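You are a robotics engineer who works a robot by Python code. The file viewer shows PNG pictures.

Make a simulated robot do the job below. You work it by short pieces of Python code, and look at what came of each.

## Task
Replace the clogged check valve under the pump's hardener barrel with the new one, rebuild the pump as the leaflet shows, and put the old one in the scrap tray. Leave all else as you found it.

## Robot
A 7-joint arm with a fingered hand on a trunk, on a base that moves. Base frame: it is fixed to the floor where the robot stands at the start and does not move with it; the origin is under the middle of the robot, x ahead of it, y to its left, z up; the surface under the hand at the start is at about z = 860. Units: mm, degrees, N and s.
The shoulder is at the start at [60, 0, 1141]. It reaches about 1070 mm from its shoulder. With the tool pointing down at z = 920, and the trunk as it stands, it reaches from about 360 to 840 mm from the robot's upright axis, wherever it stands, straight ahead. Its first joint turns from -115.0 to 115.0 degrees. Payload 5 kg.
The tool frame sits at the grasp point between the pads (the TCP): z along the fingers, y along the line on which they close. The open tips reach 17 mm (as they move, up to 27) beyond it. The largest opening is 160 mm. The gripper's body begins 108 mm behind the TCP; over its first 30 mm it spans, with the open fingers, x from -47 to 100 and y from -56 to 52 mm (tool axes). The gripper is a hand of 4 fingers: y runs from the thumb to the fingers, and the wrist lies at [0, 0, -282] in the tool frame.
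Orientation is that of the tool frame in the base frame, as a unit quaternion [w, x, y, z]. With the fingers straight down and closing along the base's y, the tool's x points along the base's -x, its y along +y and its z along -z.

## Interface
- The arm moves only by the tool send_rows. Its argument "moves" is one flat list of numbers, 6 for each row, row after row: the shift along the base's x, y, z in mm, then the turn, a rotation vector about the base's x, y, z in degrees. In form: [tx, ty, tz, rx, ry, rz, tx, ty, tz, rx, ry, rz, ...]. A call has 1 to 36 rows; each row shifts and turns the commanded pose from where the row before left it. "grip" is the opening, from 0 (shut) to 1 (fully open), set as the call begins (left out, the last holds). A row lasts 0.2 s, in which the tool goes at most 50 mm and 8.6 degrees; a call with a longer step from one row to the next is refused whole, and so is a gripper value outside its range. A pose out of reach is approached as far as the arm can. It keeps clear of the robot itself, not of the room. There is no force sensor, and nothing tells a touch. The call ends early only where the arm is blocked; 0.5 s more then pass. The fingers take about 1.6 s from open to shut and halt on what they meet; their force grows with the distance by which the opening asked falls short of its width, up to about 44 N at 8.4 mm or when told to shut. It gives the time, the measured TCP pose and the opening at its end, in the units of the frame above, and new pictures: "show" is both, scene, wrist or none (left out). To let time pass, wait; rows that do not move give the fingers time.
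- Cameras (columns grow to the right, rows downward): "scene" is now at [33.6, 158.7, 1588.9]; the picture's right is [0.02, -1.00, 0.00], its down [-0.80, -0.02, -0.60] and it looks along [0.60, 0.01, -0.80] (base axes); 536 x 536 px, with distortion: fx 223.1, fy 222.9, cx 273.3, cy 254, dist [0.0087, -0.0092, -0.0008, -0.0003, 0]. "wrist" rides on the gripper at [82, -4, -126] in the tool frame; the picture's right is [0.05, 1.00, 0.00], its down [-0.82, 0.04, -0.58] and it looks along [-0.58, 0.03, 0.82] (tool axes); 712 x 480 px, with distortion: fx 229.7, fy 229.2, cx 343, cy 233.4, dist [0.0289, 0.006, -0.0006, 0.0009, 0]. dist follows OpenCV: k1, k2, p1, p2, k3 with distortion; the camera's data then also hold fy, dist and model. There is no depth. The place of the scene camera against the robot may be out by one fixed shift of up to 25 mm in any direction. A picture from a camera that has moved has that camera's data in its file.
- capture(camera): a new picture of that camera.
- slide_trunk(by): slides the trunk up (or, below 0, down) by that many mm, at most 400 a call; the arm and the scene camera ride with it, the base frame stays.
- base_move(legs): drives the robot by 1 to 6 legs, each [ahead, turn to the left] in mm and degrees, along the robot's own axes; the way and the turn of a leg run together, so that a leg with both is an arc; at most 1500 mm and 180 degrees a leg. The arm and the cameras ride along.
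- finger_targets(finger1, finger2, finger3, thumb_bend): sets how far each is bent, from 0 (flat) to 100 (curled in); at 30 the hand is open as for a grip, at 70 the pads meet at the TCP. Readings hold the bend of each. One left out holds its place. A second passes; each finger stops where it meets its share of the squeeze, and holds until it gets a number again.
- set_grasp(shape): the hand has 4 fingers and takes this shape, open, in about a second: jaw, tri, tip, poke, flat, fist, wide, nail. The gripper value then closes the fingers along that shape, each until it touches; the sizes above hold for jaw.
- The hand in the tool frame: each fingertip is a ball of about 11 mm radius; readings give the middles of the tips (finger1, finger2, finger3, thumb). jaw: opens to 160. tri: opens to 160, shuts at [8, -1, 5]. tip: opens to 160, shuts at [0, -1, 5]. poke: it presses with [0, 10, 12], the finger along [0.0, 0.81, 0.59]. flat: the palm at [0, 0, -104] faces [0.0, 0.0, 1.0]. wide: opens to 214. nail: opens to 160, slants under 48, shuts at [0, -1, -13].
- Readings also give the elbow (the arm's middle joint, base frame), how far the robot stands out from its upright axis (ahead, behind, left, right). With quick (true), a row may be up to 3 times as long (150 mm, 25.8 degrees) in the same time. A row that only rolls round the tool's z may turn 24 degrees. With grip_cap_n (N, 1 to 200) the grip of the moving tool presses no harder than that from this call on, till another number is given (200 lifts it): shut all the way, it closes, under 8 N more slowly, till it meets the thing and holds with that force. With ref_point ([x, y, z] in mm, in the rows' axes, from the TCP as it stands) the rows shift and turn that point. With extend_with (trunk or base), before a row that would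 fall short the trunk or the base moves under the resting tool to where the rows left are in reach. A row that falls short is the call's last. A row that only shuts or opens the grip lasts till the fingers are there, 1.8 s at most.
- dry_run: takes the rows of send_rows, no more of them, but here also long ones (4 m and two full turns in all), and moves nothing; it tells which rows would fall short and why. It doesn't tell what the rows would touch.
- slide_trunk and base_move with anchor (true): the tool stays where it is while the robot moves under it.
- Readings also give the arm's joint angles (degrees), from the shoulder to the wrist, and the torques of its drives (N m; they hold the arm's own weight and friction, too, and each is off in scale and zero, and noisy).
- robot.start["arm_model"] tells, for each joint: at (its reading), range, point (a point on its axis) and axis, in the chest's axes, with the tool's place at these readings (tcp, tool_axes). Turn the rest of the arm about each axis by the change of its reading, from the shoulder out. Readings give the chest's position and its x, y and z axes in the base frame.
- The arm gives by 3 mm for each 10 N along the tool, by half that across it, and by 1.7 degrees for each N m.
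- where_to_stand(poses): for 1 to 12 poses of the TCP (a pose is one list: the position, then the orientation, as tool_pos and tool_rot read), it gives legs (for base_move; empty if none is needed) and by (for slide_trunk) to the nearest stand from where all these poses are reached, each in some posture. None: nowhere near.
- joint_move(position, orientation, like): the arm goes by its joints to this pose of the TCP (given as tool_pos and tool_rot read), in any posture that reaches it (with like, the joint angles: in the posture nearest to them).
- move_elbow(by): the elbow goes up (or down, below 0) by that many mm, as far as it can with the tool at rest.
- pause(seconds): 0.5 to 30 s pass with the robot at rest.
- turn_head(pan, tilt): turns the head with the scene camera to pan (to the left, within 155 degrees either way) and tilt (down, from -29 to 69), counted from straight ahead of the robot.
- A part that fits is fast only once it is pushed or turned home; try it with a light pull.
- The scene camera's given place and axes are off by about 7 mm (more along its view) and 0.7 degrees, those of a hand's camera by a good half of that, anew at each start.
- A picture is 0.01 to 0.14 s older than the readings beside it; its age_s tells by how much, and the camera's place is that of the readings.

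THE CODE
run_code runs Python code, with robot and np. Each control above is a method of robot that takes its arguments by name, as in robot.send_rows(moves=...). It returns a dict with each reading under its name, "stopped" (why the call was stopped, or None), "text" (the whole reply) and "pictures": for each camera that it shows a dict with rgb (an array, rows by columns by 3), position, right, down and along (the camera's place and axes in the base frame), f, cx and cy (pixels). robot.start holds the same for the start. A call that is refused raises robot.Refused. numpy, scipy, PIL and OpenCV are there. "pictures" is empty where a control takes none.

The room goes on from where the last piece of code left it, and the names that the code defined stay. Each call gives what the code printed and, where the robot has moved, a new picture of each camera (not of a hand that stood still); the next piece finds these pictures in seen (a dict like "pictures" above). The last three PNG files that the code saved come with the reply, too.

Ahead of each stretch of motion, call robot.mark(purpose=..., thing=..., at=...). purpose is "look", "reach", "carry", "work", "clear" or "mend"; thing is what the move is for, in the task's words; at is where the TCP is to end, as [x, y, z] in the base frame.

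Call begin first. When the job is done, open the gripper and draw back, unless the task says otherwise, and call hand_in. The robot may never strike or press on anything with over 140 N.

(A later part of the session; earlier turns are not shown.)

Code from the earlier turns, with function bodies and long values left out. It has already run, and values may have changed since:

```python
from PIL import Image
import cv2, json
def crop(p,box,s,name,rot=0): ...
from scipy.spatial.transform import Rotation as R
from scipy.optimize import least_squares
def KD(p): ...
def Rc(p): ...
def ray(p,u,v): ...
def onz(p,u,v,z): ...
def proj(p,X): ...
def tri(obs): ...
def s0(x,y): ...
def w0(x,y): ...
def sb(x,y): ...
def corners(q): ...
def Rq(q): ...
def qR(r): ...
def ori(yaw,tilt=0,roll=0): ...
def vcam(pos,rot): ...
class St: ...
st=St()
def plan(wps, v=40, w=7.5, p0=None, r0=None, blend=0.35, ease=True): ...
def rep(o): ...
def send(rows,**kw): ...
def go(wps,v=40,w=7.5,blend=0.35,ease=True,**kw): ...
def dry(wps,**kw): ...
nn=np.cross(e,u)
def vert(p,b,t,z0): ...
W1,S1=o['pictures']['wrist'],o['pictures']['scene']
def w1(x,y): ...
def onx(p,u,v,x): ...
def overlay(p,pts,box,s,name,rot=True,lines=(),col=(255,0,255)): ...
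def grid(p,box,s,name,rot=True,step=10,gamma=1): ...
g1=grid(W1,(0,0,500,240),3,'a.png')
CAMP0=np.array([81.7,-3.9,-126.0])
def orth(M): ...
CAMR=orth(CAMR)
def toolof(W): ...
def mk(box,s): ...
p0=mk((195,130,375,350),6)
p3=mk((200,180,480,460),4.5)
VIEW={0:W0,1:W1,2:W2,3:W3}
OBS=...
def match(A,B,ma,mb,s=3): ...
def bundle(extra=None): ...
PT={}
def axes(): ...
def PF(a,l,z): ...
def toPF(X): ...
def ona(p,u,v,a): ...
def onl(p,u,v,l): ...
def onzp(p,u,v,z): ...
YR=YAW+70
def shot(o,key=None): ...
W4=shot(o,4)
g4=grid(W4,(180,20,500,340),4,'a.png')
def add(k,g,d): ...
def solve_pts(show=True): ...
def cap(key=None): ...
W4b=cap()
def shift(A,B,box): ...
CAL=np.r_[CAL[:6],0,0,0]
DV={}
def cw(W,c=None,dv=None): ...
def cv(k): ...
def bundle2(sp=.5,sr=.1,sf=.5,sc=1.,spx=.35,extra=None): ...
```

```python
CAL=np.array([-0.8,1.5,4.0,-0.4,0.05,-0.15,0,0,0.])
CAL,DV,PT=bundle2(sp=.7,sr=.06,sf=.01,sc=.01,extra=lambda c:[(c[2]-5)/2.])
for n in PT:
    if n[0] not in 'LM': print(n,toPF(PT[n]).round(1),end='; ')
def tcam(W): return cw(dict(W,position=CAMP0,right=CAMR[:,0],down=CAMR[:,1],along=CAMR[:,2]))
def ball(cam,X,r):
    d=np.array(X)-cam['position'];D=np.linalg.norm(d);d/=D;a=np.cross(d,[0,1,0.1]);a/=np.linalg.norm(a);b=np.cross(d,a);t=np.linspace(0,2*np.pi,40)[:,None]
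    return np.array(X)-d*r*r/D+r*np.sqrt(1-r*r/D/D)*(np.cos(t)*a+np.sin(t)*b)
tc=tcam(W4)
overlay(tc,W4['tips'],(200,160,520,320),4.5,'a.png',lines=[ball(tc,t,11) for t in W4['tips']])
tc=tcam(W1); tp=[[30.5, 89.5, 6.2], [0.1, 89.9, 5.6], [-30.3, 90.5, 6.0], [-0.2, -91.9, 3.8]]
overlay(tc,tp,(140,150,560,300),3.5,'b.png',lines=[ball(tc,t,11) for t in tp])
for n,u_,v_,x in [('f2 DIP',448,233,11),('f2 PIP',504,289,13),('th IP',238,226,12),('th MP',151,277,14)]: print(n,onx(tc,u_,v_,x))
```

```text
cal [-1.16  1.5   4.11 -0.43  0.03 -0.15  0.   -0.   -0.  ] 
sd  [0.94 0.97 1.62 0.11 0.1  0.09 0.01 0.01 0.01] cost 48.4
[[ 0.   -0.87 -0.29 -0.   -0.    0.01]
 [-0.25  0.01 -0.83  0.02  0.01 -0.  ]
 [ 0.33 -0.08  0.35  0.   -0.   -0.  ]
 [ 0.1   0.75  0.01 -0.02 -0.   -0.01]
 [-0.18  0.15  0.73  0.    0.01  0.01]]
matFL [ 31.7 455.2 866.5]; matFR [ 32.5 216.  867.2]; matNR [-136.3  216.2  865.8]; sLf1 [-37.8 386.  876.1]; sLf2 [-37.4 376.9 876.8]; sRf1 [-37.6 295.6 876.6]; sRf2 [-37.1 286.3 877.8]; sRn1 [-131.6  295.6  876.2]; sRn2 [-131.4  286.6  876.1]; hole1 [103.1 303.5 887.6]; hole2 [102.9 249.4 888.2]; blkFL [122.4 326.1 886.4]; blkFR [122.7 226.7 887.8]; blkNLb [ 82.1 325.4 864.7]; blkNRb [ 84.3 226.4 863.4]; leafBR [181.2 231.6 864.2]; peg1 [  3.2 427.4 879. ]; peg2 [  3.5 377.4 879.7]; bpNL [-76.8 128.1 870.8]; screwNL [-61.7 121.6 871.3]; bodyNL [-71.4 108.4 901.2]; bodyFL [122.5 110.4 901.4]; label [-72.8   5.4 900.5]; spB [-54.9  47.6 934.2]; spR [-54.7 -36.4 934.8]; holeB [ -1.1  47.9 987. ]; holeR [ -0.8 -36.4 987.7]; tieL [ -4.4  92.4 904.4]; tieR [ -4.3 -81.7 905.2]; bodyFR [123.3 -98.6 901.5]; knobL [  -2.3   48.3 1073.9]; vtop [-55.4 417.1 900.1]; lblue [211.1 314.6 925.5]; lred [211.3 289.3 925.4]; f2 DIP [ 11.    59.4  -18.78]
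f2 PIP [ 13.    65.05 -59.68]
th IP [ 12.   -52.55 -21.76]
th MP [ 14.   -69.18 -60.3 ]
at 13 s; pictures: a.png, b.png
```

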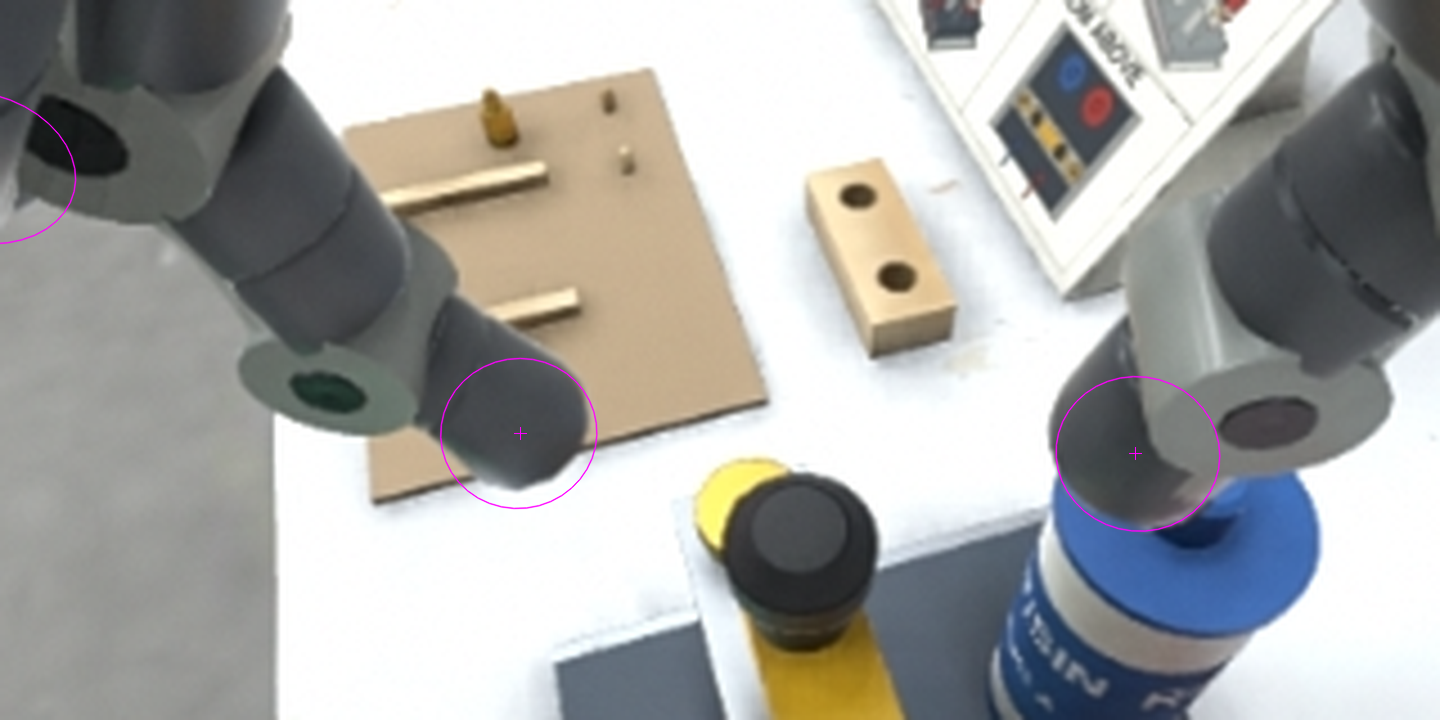

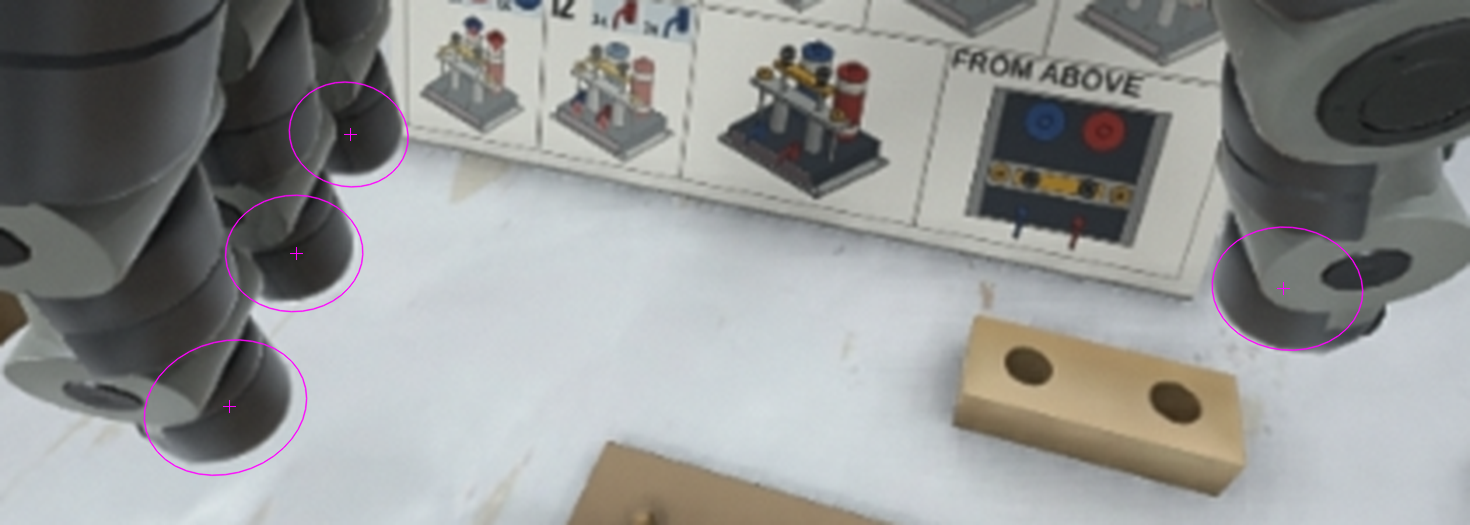

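```python
PC=PF(-1.2,5.8,0); print(PC)
st.p=st.p+np.array([-1.0,0.5,-1.3])   # commanded pose, now in the fitted frame
def circ(a,l,z,r,n=48): t=np.linspace(0,2*np.pi,n); return np.array([PF(a+r*np.cos(x),l+r*np.sin(x),z) for x in t])
def rect(a0,a1,l0,l1,z): 
    c=[(a0,l0),(a1,l0),(a1,l1),(a0,l1),(a0,l0)]; return np.concatenate([np.linspace(PF(*c[i],z),PF(*c[i+1],z),12) for i in range(4)])
L=[]
for l in (42.2,-42.2): L+=[circ(0,l,1074,9),circ(0,l,1067,14.2),circ(0,l,1055,11.5),circ(0,l,1037.5,10.5),circ(90,l,1030,28.5)]
L+=[rect(-12,12,-64,64,1037.5),rect(-20,20,-105,105,987.5),circ(0,88,1002.5,15),circ(0,-88,1002.5,15)]
overlay(cv(4),[],(150,0,400,240),5,'a.png',lines=L)
overlay(cv(0),[],(200,230,350,345),8,'b.png',lines=L)
grid(W4,(315,165,375,225),14,'c.png',gamma=.55)
print(ona(cv(4),*g4(797,1035),0),onzp(cv(4),*g4(797,1035),1074),onzp(cv(4),*g4(630,551),1074))
```

```text
[532.2   24.02   0.  ]
[   0.    -42.05 1069.27] [  -0.68  -42.02 1074.  ] [  -1.22   42.05 1074.  ]
at 13 s; pictures: a.png, b.png, c.png
```

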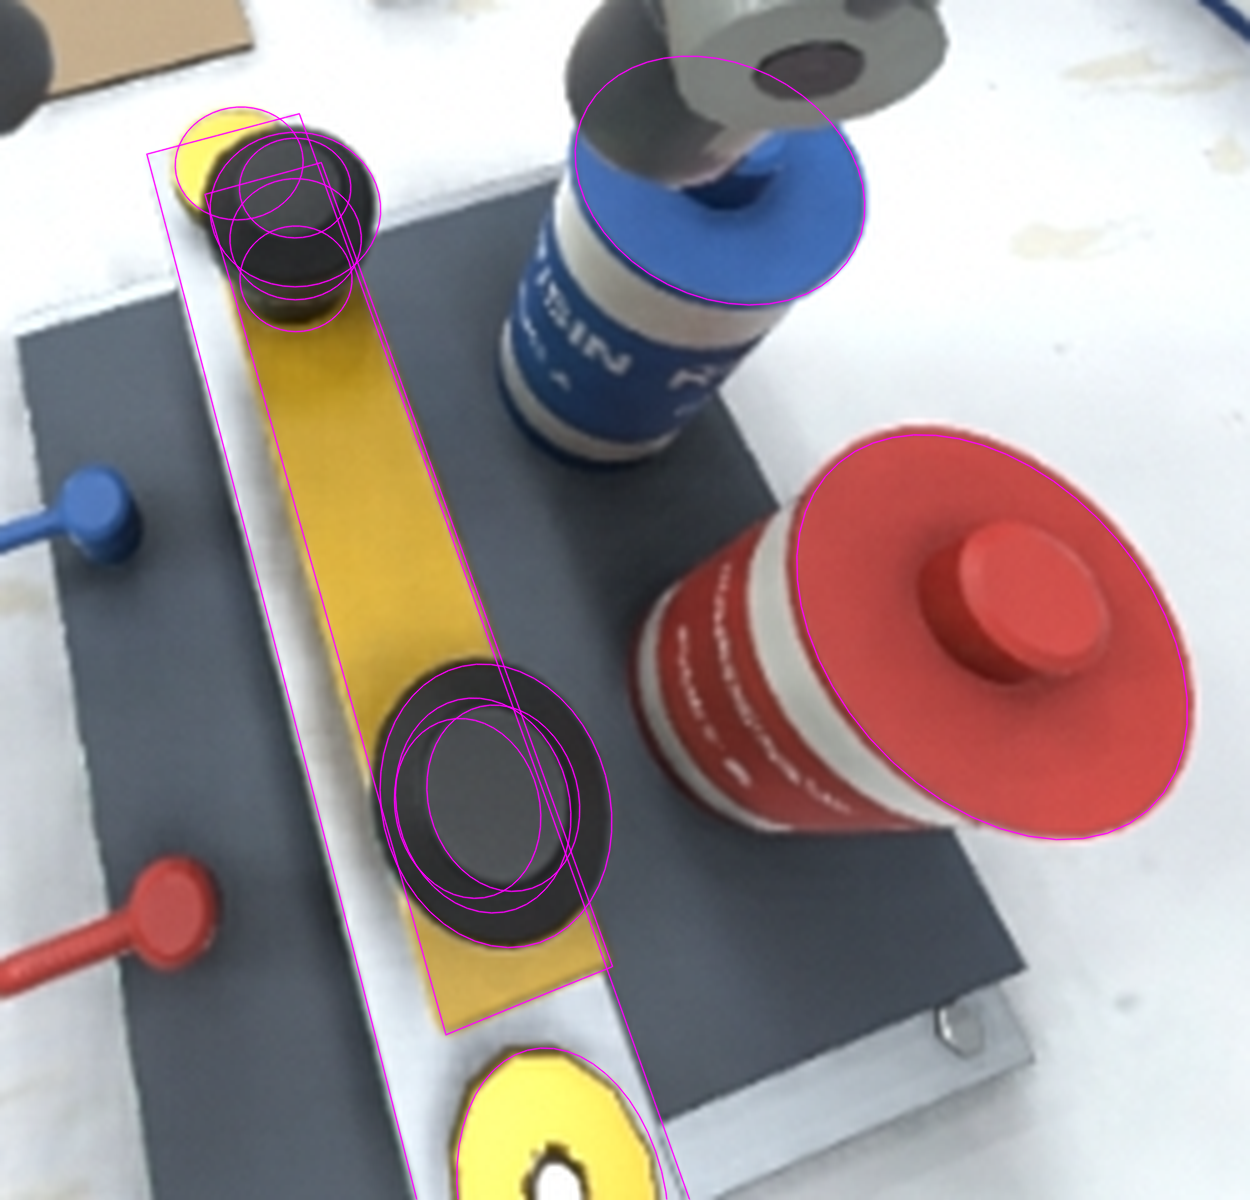

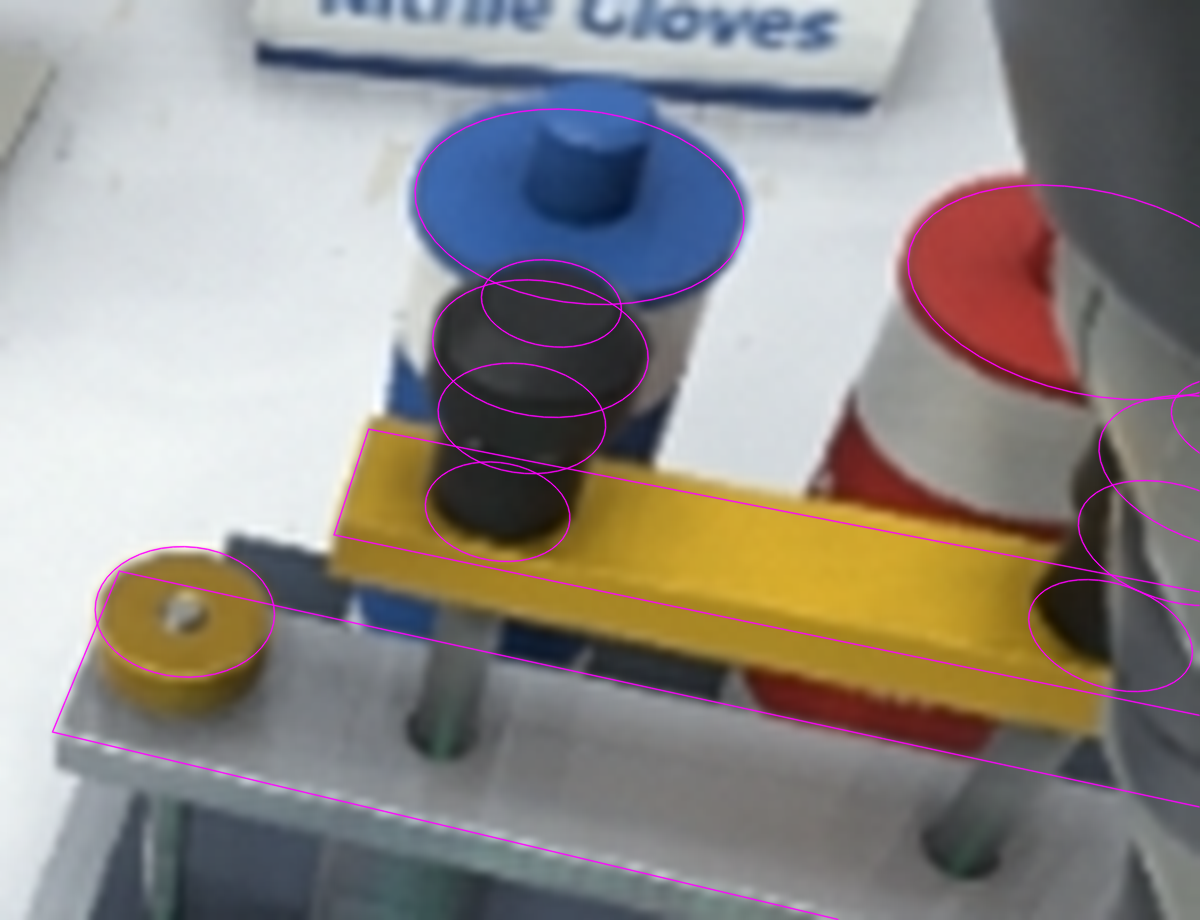

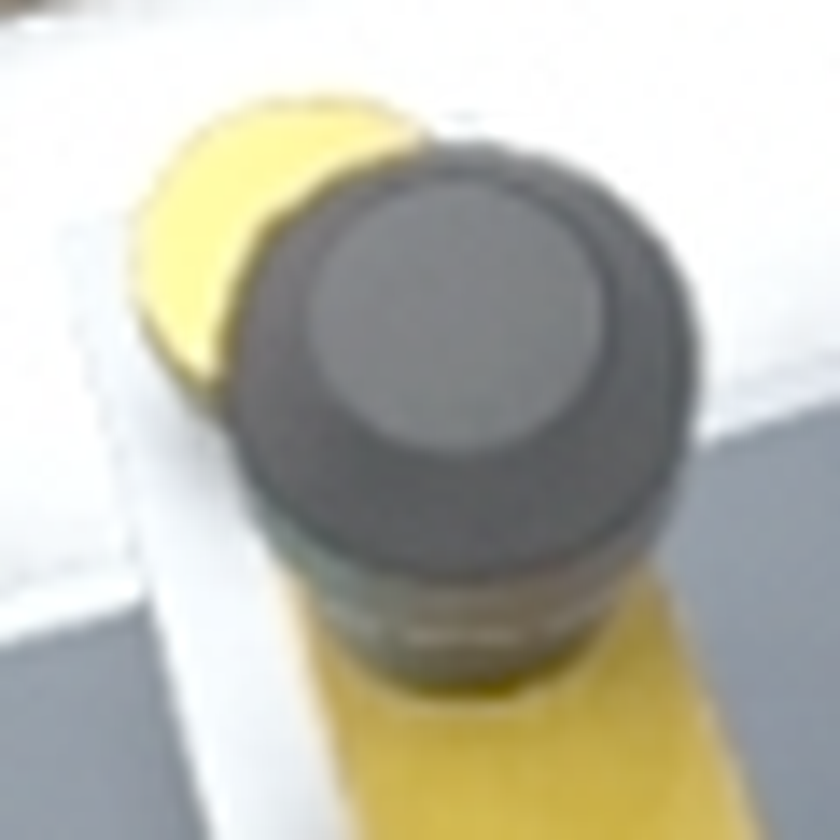

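```python
GC=np.array([0.2,-0.7,5.5])
def tcp_for(a,l,z,yaw,tilt=0,roll=0): r=ori(yaw,tilt,roll); return PF(a,l,z)-r.apply(GC),r
def up(pr,dz): return (pr[0]+np.array([0,0,dz]),pr[1])
KL=tcp_for(-0.9,42.1,1063.5,YR)
robot.mark(purpose='reach',thing='left knob',at=[round(x) for x in KL[0]])
o=go([up(KL,25),KL],v=20,grip=0.28,show='wrist'); W5=shot(o,5)
def knobL_(a,l,zt): return [circ(a,l,zt,8.8),circ(a,l,zt-6,14.2),circ(a,l,zt-34,10.5)]
def tipsW(W,cam):
    p,r=toolof(W); return [ball(cam,p+r.apply(t),rr) for t,rr in zip(W['tips'][[1,3]],(10.3,12))]
c=cw(W5); overlay(c,[],(260,170,430,300),7,'a.png',lines=knobL_(-0.9,42.1,1074)+tipsW(W5,c))
```

```text
t 14.7 pos [542.1, 65.5, 1071.3] err [ 0.6 -0.   2.3] rot err [0.3 0.  0.1] gap 46.3 stop None
   J [-4.2, 12.8, 3.9, 106.4, -20.6, 71.5, -156.8] T [0.65, -22.74, 0.24, -9.68, 0.11, 0.02, -0.03]
   cam-tool err [ 1.42 -0.64  1.04] [0.31 0.17 0.09] PF [   0.    42.3 1070. ] tips [[29.9, 123.8, -14.0], [-0.2, 34.9, 6.7], [-29.4, 124.3, -13.7], [0.0, -34.7, 2.9]] bend [2.0, 58.0, 2.0, 59.0]
at 15 s; pictures: scene, wrist, a.png
```

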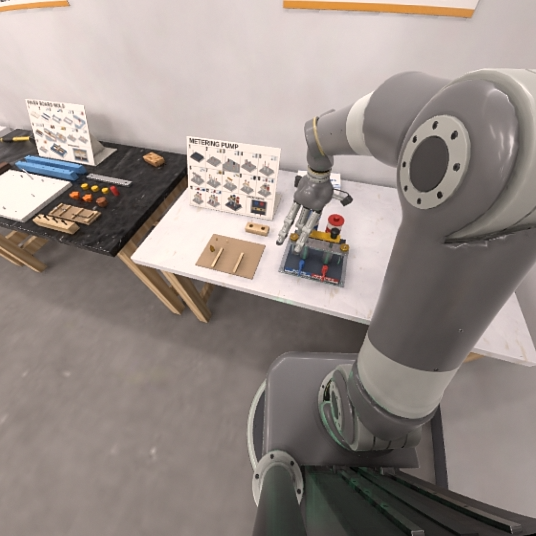

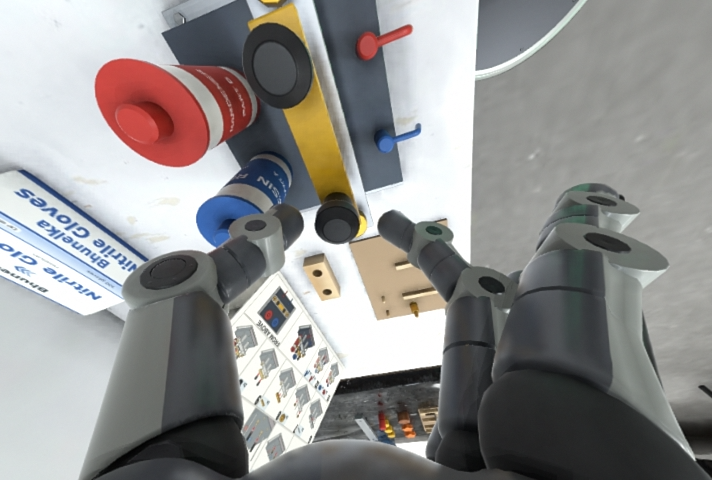

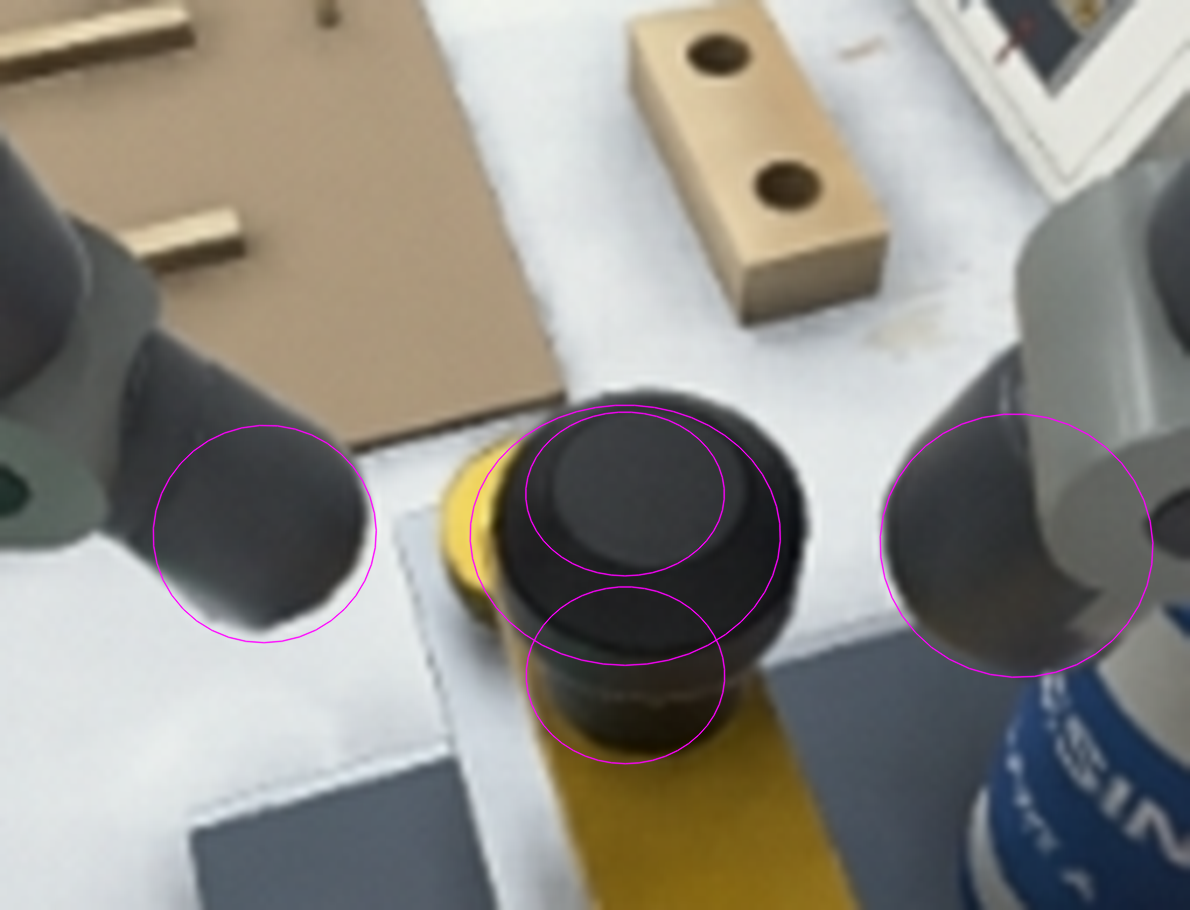

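```python
def gray(W): return cv2.cvtColor(W['rgb'],cv2.COLOR_RGB2GRAY).astype(np.float32)
def track(X,cA,cB,n=(0,0,1),h=7,srch=7,up_=4):
    # find world point X (seen in cA) in cB: patch warped by the plane through X
    n=np.array(n,float); q=proj(cB,X)[0]
    if not(h+srch<q[0]<712-h-srch and h+srch<q[1]<480-h-srch): return None
    t=np.arange(-h*up_,h*up_+1)/up_; U,V=np.meshgrid(q[0]+t,q[1]+t)
    K,D=KD(cB); x=cv2.undistortPoints(np.stack([U,V],-1).reshape(-1,1,2),K,D)[:,0]
    d=np.c_[x,np.ones(len(x))]@Rc(cB).T; o=cB['position']; Y=o+d*(((X-o)@n)/(d@n))[:,None]
    m=proj(cA,Y).reshape(*U.shape,2).astype(np.float32)
    if m.min()<1 or m[...,0].max()>710 or m[...,1].max()>478: return None
    T=cv2.remap(cA['rgb'],m[...,0],m[...,1],cv2.INTER_CUBIC)
    t=np.arange(-(h+srch)*up_,(h+srch)*up_+1)/up_; U,V=np.meshgrid(q[0]+t,q[1]+t)
    I=cv2.remap(cB['rgb'],U.astype(np.float32),V.astype(np.float32),cv2.INTER_CUBIC)
    S=cv2.matchTemplate(I,T,cv2.TM_CCOEFF_NORMED); j,i=np.unravel_index(S.argmax(),S.shape)
    if not(0<i<S.shape[1]-1 and 0<j<S.shape[0]-1): return None
    fx=(S[j,i-1]-S[j,i+1])/(2*(S[j,i-1]-2*S[j,i]+S[j,i+1])); fy=(S[j-1,i]-S[j+1,i])/(2*(S[j-1,i]-2*S[j,i]+S[j+1,i]))
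    return q+(np.array([i+fx,j+fy])/up_-srch),S[j,i]
def camat(W,p,r):
    M=(r*R.from_rotvec(np.radians(CAL[3:6]))).as_matrix()@CAMR
    return dict(W,position=p+r.apply(CAMP0+CAL[:3]),right=M[:,0],down=M[:,1],along=M[:,2])
def pnp(W,Xs,uv,sp=2.,sr=.15,spx=.3):
    p0_,r0_=toolof(W); c0_=cw(W)
    def f(x): return p0_+x[:3],R.from_rotvec(np.radians(x[3:]))*r0_
    s=least_squares(lambda x:np.r_[((proj(camat(W,*f(x)),Xs)-uv)/spx).ravel(),x[:3]/sp,x[3:]/sr],np.zeros(6),loss='soft_l1')
    p,r=f(s.x); return p,r,s.fun[:-6].reshape(-1,2)*spx,np.sqrt(np.diag(np.linalg.inv(s.jac.T@s.jac)))
c4=cv(4); Xs=[];uv=[]
LM={n:PT[n] for n in('spB','spR','hole1','hole2','matFR','matFL','bodyNL','bodyFR','blkFR','blkFL','sRf1','sLf1','knobL')}
LM['knobR']=onz(c4,*g4(797,1035),1074); LM['yokeRR']=onz(c4,*g4(886,1170),1039); LM['yokeRF']=onz(c4,*g4(759,1226),1039)
for n,X in LM.items():
    t=track(X,c4,cw(W5),h=14 if 'knob' in n else 7)
    if t is not None:
        print(n,(t[0]-proj(cw(W5),X)[0]).round(2),round(t[1],2))
        if t[1]>.85: Xs.append(X);uv.append(t[0])
p,r,res,sd=pnp(W5,np.array(Xs),np.array(uv)); print('vision-cmd',p-st.p,np.degrees((r*st.r.inv()).as_rotvec()),'sd',sd); print(res.T)
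p4,r4=toolof(W4); print('view4 vision-cmd',p4+DV[4][:3]-(W4['cmd'][0]+[-1,.5,-1.3]))
```

```text
spB [-1.81  0.45] 0.99
spR [-2.69  0.33] 0.95
hole1 [-0.95  0.41] 0.99
hole2 [-1.07  0.31] 1.0
matFL [-0.98  0.69] 0.99
bodyNL [-1.43  0.46] 0.99
bodyFR [-2.09  0.85] 0.99
blkFR [-0.98  0.39] 0.99
blkFL [-0.89  0.5 ] 0.99
sRf1 [-0.79  0.33] 0.99
sLf1 [-0.72  0.32] 0.98
knobL [-4.15 -0.75] 0.9
knobR [-3.24  3.66] 0.79
yokeRR [-0.22 -2.98] 0.8
vision-cmd [-0.57  0.82  1.11] [0.1  0.18 0.03] sd [0.21 0.22 0.3  0.06 0.07 0.04]
[[-0.3  -0.07  0.    0.03  0.33 -0.16  0.24 -0.1  -0.02 -0.14 -0.03  0.19]
 [-0.29  0.    0.02  0.06 -0.1  -0.23 -0.15 -0.04 -0.05  0.09  0.2   0.42]]
view4 vision-cmd [-0.76 -0.28 -0.21]
at 15 s; pictures: none, as the robot has not moved
```

```python
def tmove(d,**kw):  # shift along tool axes
    return go([(st.p+st.r.apply(d),None)],**kw)
def grip(g,n=1,**kw): return send(np.zeros((n,6)),grip=g,**kw)
tmove([-0.2,-2.0,0.6])
robot.mark(purpose='work',thing='left knob',at=[round(x) for x in st.p+[0,0,4]])
o=grip(0,grip_cap_n=35,show='wrist'); KL_A=shot(o); KL=(st.p.copy(),st.r)
o=go([(st.p+[0,0,4],None)],v=2,show='wrist'); Wb=shot(o)
def pair(Ws,box=(270,170,420,290),s=5,name='a.png',gamma=.75):
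    ims=[np.array(Image.fromarray((255*(W['rgb']/255.)**gamma).astype(np.uint8)).crop(box).resize((int((box[2]-box[0])*s),int((box[3]-box[1])*s)),Image.LANCZOS).rotate(180)) for W in Ws]
    Image.fromarray(np.concatenate(ims,1)).save(name)
pair([KL_A,Wb])
```

```text
t 15.4 pos [542.7, 65.0, 1069.5] err [-0.5  0.4  1.1] rot err [0.3 0.  0.1] gap 45.1 stop None
   J [-4.1, 13.1, 3.9, 106.2, -20.7, 71.6, -157.0] T [0.76, -22.56, 0.62, -10.26, 0.12, 0.16, -0.02]
t 17.1 pos [544.0, 64.7, 1068.6] err [0.8 0.1 0.2] rot err [0.2 0.1 0.1] gap 25.3 stop None
   J [-4.1, 13.2, 3.9, 106.2, -20.6, 71.5, -157.0] T [0.46, -22.84, 0.47, -10.94, -0.15, 0.0, -0.07]
   cam-tool err [-0.18  1.51 -0.07] [0.24 0.22 0.12] PF [  -0.1   43.4 1068.3] tips [[29.8, 106.8, -0.3], [0.4, 21.6, 6.0], [-30.1, 106.0, 0.0], [-0.6, -22.6, 2.6]] bend [15.0, 65.0, 16.0, 64.0]
t 17.9 pos [542.8, 65.3, 1070.9] err [-0.4  0.7 -1.5] rot err [0.1 0.2 0.1] gap 25.3 stop None
   J [-4.1, 13.0, 3.9, 106.0, -20.8, 72.1, -157.2] T [0.26, -25.8, 1.01, -11.68, -0.11, 0.04, -0.07]
   cam-tool err [ 1.52  0.96 -0.83] [0.38 0.4  0.04] PF [   1.7   43.3 1071.6] tips [[30.1, 103.6, 1.6], [0.4, 21.6, 6.0], [-30.0, 102.9, 1.4], [-0.6, -22.6, 2.6]] bend [18.0, 65.0, 18.0, 64.0]
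at 18 s; pictures: scene, wrist, a.png
```

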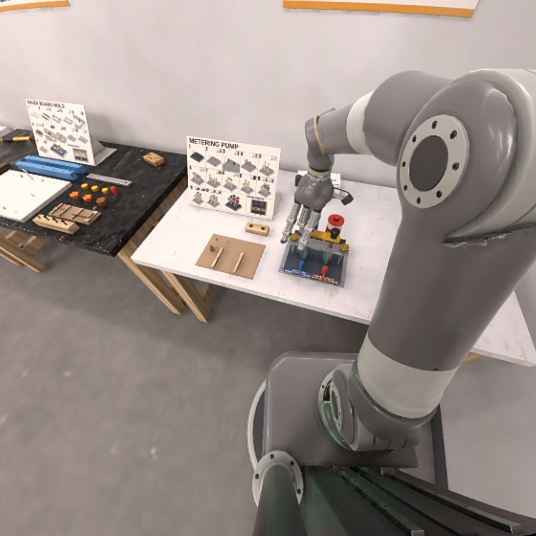

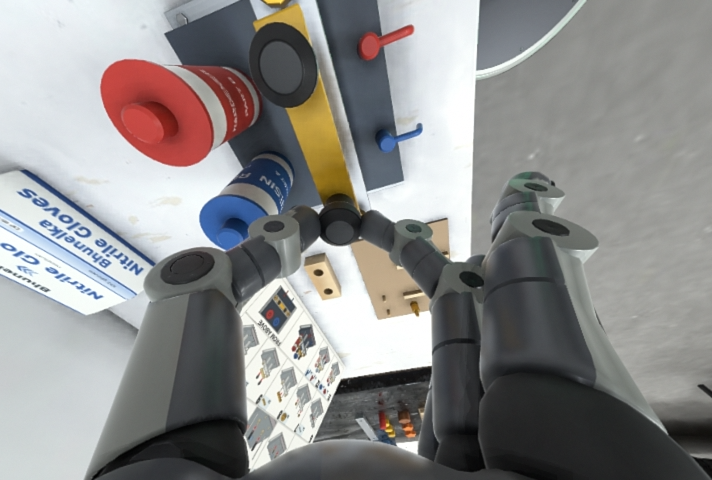

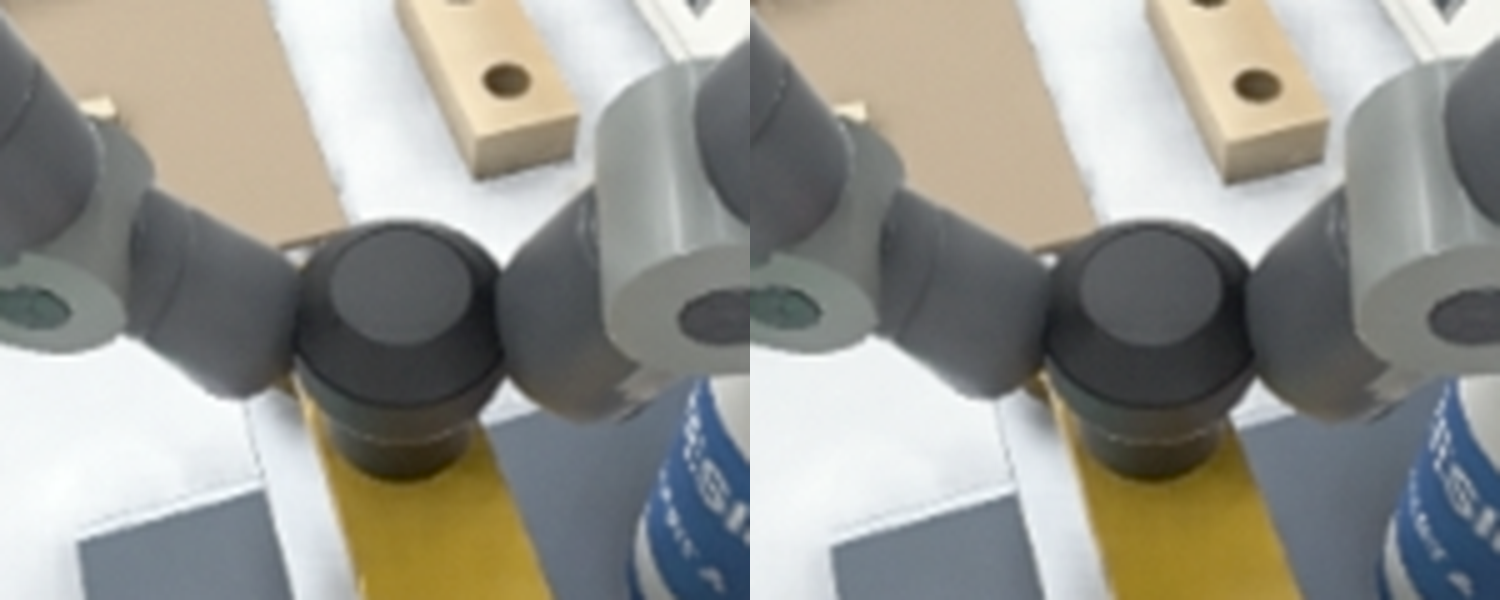

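```python
c5=camat(W5,p,r)
LMS=[]  # (name, X, keyframe camera, half size)
for n in('spB','spR','hole1','hole2','matFL','bodyNL','bodyFR','blkFR','blkFL','blkNRb','sRf1','sLf1','peg1','peg2','lblue','lred'):
    LMS.append([n,PT[n],[c4,c5],7])
def loc(W,names=None,verbose=False,guess=None,thr=.88):
    p,r=toolof(W)
    if guess is None: p=(p+W['cmd'][0])/2
    else: p=guess
    for it,srch in enumerate((8,3)):
        c=camat(W,p,r); Xs=[];uv=[];ns=[]
        for n,X,kfs,h in LMS:
            if names and n not in names: continue
            d=X-c['position']; d/=np.linalg.norm(d)
            best=None
            for k in sorted(kfs,key=lambda k:-(X-k['position'])@d/np.linalg.norm(X-k['position']))[:2]:
                t=track(X,k,c,n=nn if n[0]=='l' else (0,0,1),h=h,srch=srch)
                if t is not None and t[1]>thr: best=t;break
            if best is not None: Xs.append(X);uv.append(best[0]);ns.append(n)
        if len(Xs)<3: print('   loc: too few',ns); return camat(W,p,r)|dict(tp=p,tr=r)
        p,r,res,sd=pnp(W,np.array(Xs),np.array(uv))
    print('   loc n=%d rms %.2f'%(len(ns),np.sqrt((res**2).mean())),'tool PF',toPF(p).round(2),'vis-cmd',toPF(p).round(2)-toPF(W['cmd'][0]).round(2),np.degrees((r*W['cmd'][1].inv()).as_rotvec()).round(2),'sd',sd[:3].round(2))
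    if verbose: print(dict(zip(ns,res.round(1).tolist())))
    return camat(W,p,r)|dict(tp=p,tr=r)
cA=loc(KL_A,verbose=True); cB=loc(Wb)
for n,X in [('yoke corner',onz(cA,252,22,1039)),('knobR',onz(cA,283,65,1074)),('yoke mid edge',onz(cA,340,150,1039))]:
    t=track(X,cA,cB,h=10 if n!='knobR' else 24); print(n,toPF(X),None if t is None else (t[0]-proj(cB,X)[0],t[1]),'per 3mm rise',proj(cB,X+[0,0,3])[0]-proj(cB,X)[0])
pair([KL_A,Wb],box=(230,0,400,240),s=4)
```

```text
loc n=15 rms 0.21 tool PF [  -0.22   42.43 1068.94] vis-cmd [-0.68  0.4   0.54] [0.14 0.21 0.02] sd [0.32 0.25 0.31]
{'spB': [0.1, 0.2], 'spR': [-0.0, -0.0], 'hole1': [-0.0, -0.0], 'hole2': [-0.1, 0.0], 'matFL': [-0.2, 0.1], 'bodyNL': [0.0, -0.0], 'bodyFR': [0.0, 0.0], 'blkFL': [-0.0, 0.1], 'blkNRb': [-0.1, 0.1], 'sRf1': [0.9, -0.6], 'sLf1': [-0.1, -0.0], 'peg1': [0.0, -0.0], 'peg2': [0.0, -0.0], 'lblue': [-0.0, 0.0], 'lred': [-0.0, -0.0]}
   loc n=14 rms 0.07 tool PF [  -0.11   42.5  1071.74] vis-cmd [-0.57  0.47 -0.66] [ 0.18  0.34 -0.01] sd [0.34 0.27 0.32]
yoke corner [  10.32  -63.08 1039.  ] (array([-0.3 ,  0.36]), np.float32(0.99165374)) per 3mm rise [-1.9  -1.05]
knobR [  -3.2   -42.05 1074.  ] (array([-0.01, -0.51]), np.float32(0.990108)) per 3mm rise [-1.44 -0.12]
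yoke mid edge [ -12.51    5.38 1039.  ] (array([-0.01,  1.07]), np.float32(0.9934428)) per 3mm rise [0.01 1.3 ]
at 18 s; pictures: a.png
```

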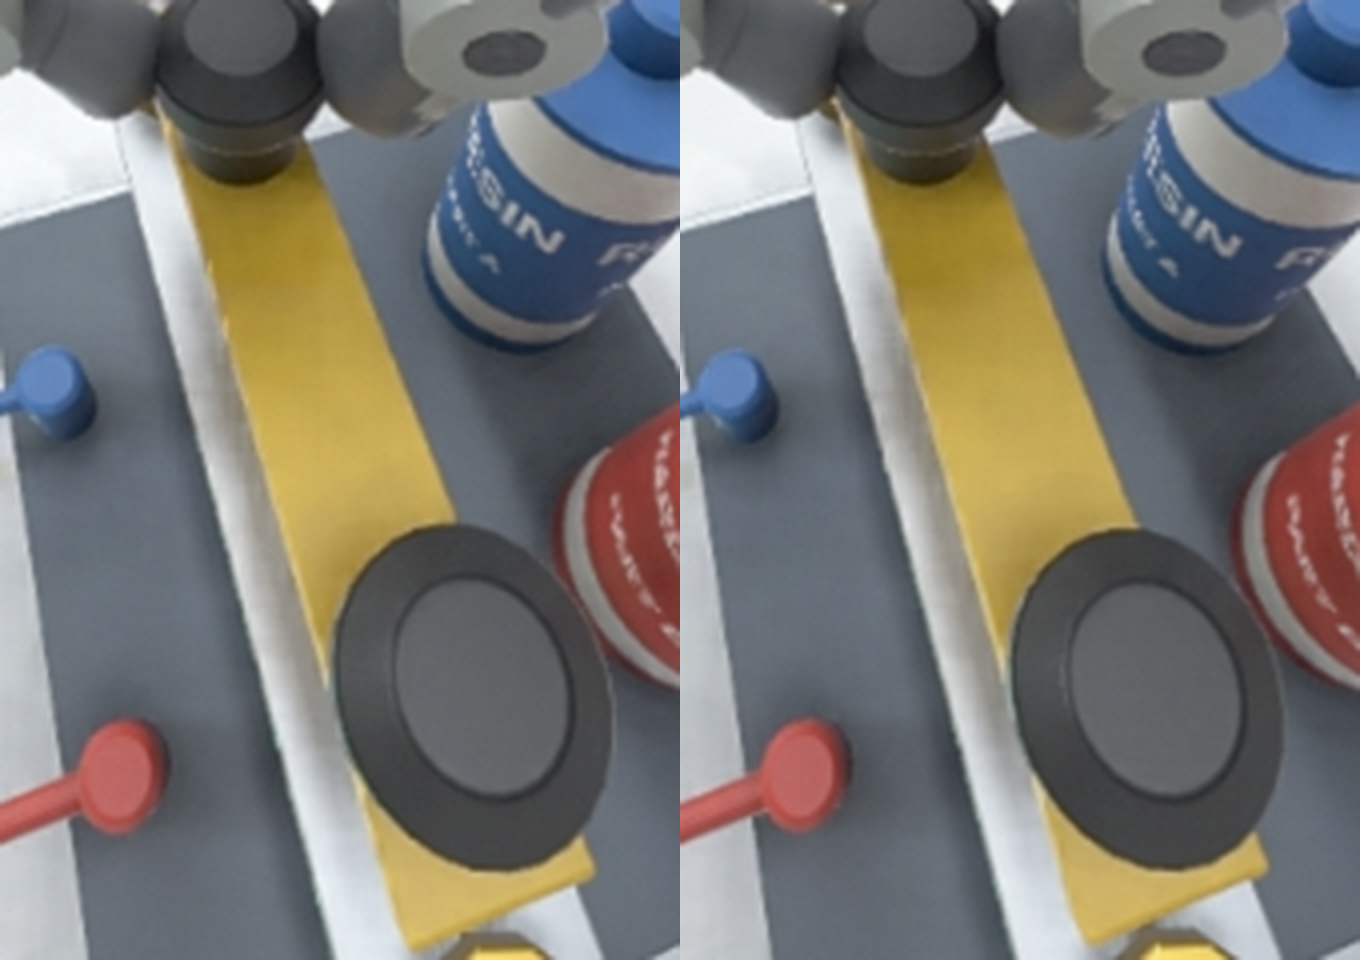

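```python
o=go([(st.p+[0,0,5],None)],v=2.5,show='wrist'); Wc=shot(o); cC=loc(Wc)
for n,X in [('yoke corner',onz(cA,252,22,1039)),('knobR',onz(cA,283,65,1074))]:
    t=track(X,cA,cC,h=10 if n!='knobR' else 24); print(n,None if t is None else (t[0]-proj(cC,X)[0],t[1]))
pair([KL_A,Wc],box=(230,0,400,260),s=4)
```

```text
t 18.8 pos [544.0, 65.5, 1077.3] err [ 0.8  0.9 -0.1] rot err [ 0.  -0.   0.1] gap 25.5 stop None
   J [-4.1, 12.6, 3.9, 105.5, -21.1, 73.0, -157.4] T [0.08, -22.71, 0.46, -10.39, -0.06, 0.2, -0.03]
   cam-tool err [1.15 0.07 0.18] [0.29 0.1  0.07] PF [   1.5   42.4 1077.6] tips [[29.7, 108.3, -1.0], [0.4, 21.6, 6.0], [-29.7, 107.2, -0.7], [-0.6, -22.6, 2.6]] bend [15.0, 65.0, 16.0, 64.0]
   loc n=14 rms 0.14 tool PF [  -0.28   42.83 1077.51] vis-cmd [-0.74  0.8   0.11] [0.1  0.13 0.02] sd [0.35 0.28 0.34]
yoke corner (array([0.6 , 2.27]), np.float32(0.9841476))
knobR (array([1.1 , 0.73]), np.float32(0.99065113))
at 19 s; pictures: scene, wrist, a.png
```

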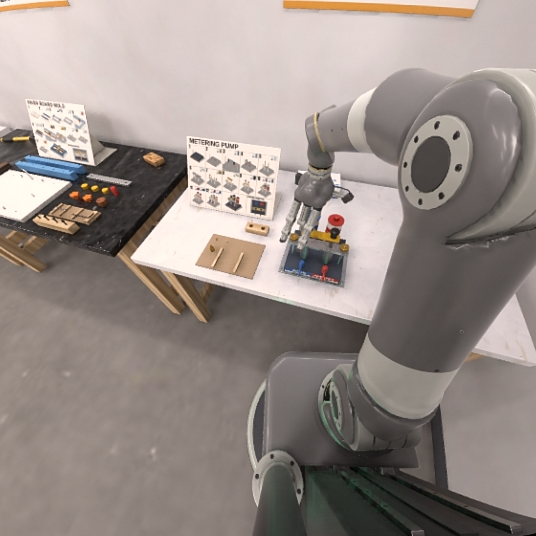

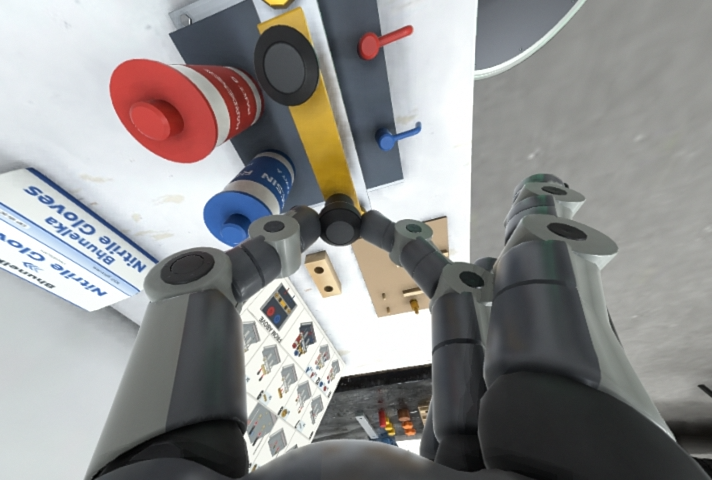

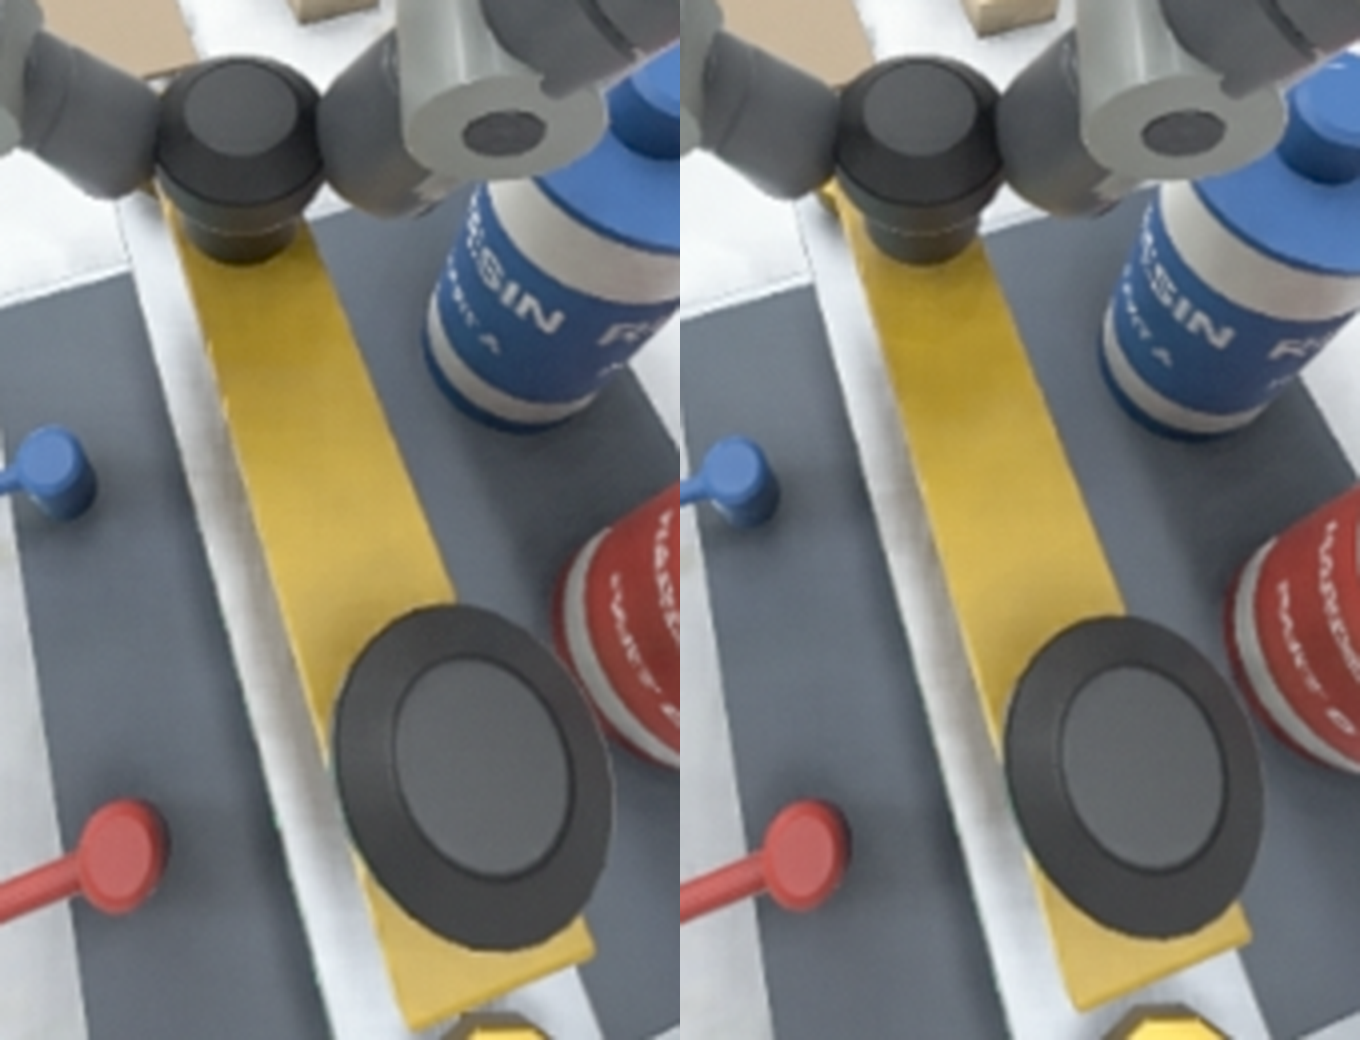

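```python
SP={'knobL':(12,266),'knobR':(12,230),'nutL':(12,338),'nutR':(12,302)}
robot.mark(purpose='carry',thing='left knob',at=[round(x) for x in PF(12,266,896)])
o=go([(st.p+[0,0,36],None)],v=12,show='wrist'); W6=shot(o,6); c6=loc(W6)
g6=grid(W6,(240,0,420,270),4.5,'a.png',gamma=.8)
```

```text
t 20.1 pos [543.4, 64.5, 1114.3] err [ 0.2 -0.1  0.9] rot err [ 0.  -0.   0.1] gap 25.5 stop None
   J [-4.0, 10.8, 4.1, 102.3, -23.1, 79.1, -159.7] T [0.18, -22.06, 0.41, -10.88, -0.08, 0.18, -0.06]
   cam-tool err [-0.27  0.46 -0.25] [0.2  0.12 0.04] PF [   0.1   42.4 1113.2] tips [[29.7, 108.3, -1.0], [0.4, 21.6, 6.0], [-29.7, 107.2, -0.7], [-0.6, -22.6, 2.6]] bend [15.0, 65.0, 16.0, 64.0]
   loc n=13 rms 0.09 tool PF [  -0.01   42.26 1113.83] vis-cmd [-0.47  0.23  0.43] [0.17 0.09 0.05] sd [0.44 0.35 0.4 ]
at 20 s; pictures: scene, wrist, a.png
```

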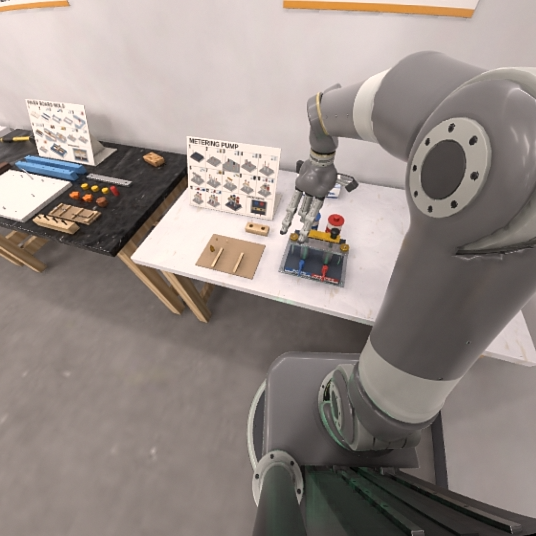

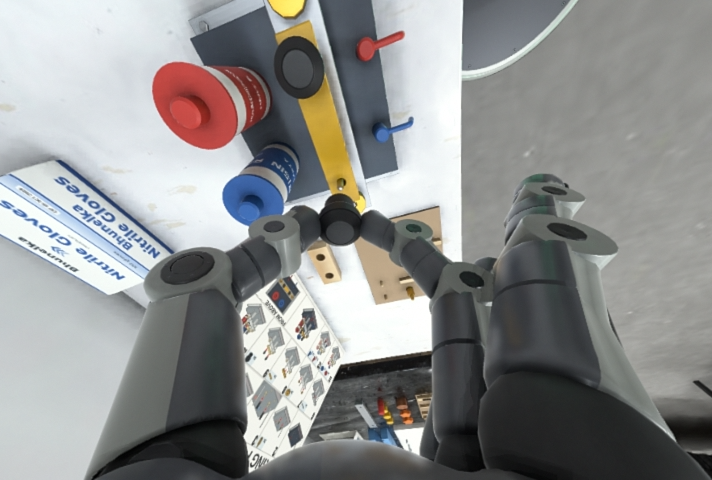

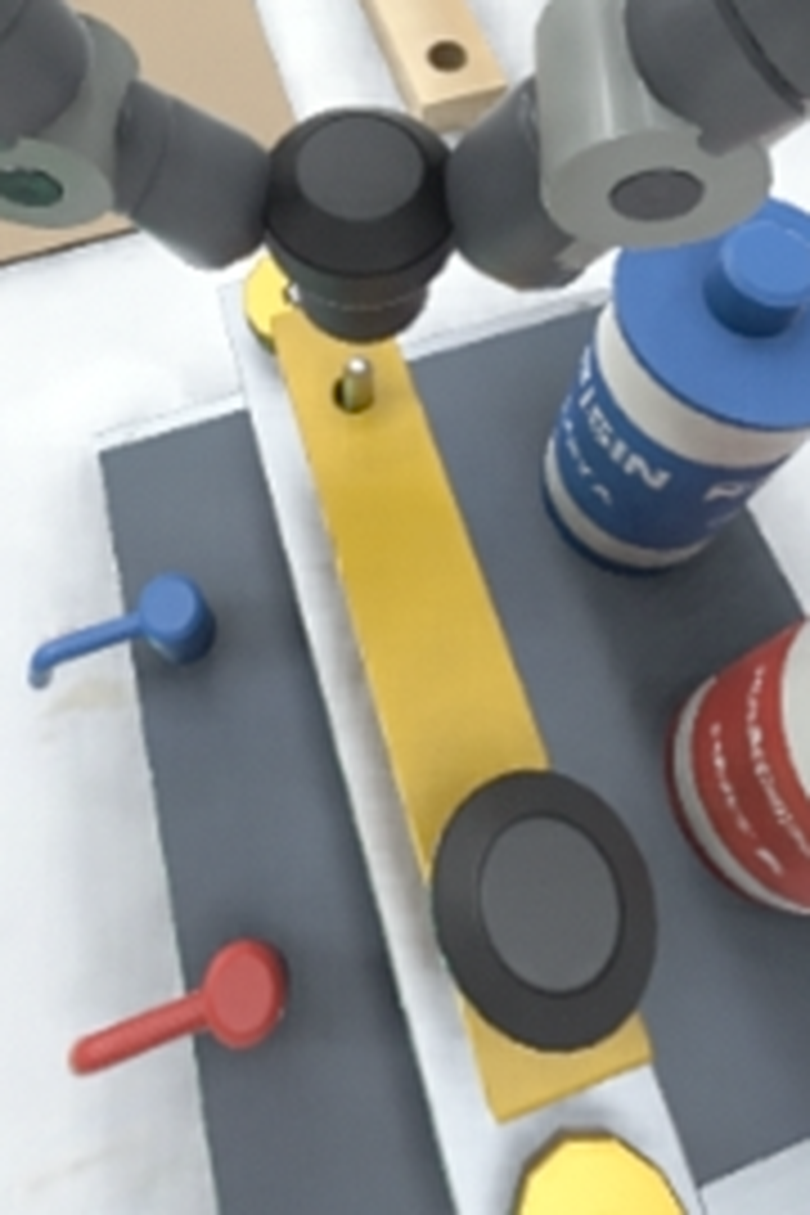

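```python
for L_ in LMS: L_[2].append(c6)
KLm=(PF(10,285,895.3),st.r)
robot.mark(purpose='carry',thing='left knob',at=[round(x) for x in KLm[0]])
r1,p_,r_=plan([(PF(4,170,1108),None),(PF(10,285,1000),None),up(KLm,8)])
r2,_,_=plan([KLm],v=4,p0=p_,r0=r_,ease=False)
o=send(np.r_[r1,r2],show='both'); W7=shot(o,7); c7=loc(W7,verbose=True,thr=.8)
g7=grid(W7,(130,100,560,400),3.4,'a.png',gamma=.9)
```

```text
t 23.1 pos [613.6, 297.7, 896.0] err [-0.1  0.4  0.7] rot err [0.  0.2 0.1] gap 25.6 stop None
   J [-22.3, 44.4, 8.7, 84.5, -23.8, 60.4, -128.5] T [0.03, -34.9, 1.59, -9.21, 0.05, -0.03, 0.06]
   cam-tool err [0.92 0.51 0.01] [0.2  0.18 0.13] PF [ 10.8 285.7 895.3] tips [[29.7, 108.3, -1.0], [0.4, 21.6, 6.0], [-29.7, 107.2, -0.7], [-0.6, -22.6, 2.6]] bend [15.0, 65.0, 16.0, 64.0]
   loc n=5 rms 0.44 tool PF [ 10.68 287.85 891.48] vis-cmd [ 0.68  2.85 -3.82] [0.63 0.18 0.07] sd [0.18 0.21 0.26]
{'hole2': [0.2, 0.0], 'matFL': [-0.1, -0.2], 'sRf1': [-0.0, -1.0], 'peg1': [-0.1, 0.5], 'peg2': [-0.1, 0.7]}
at 23 s; pictures: scene, wrist, a.png
```

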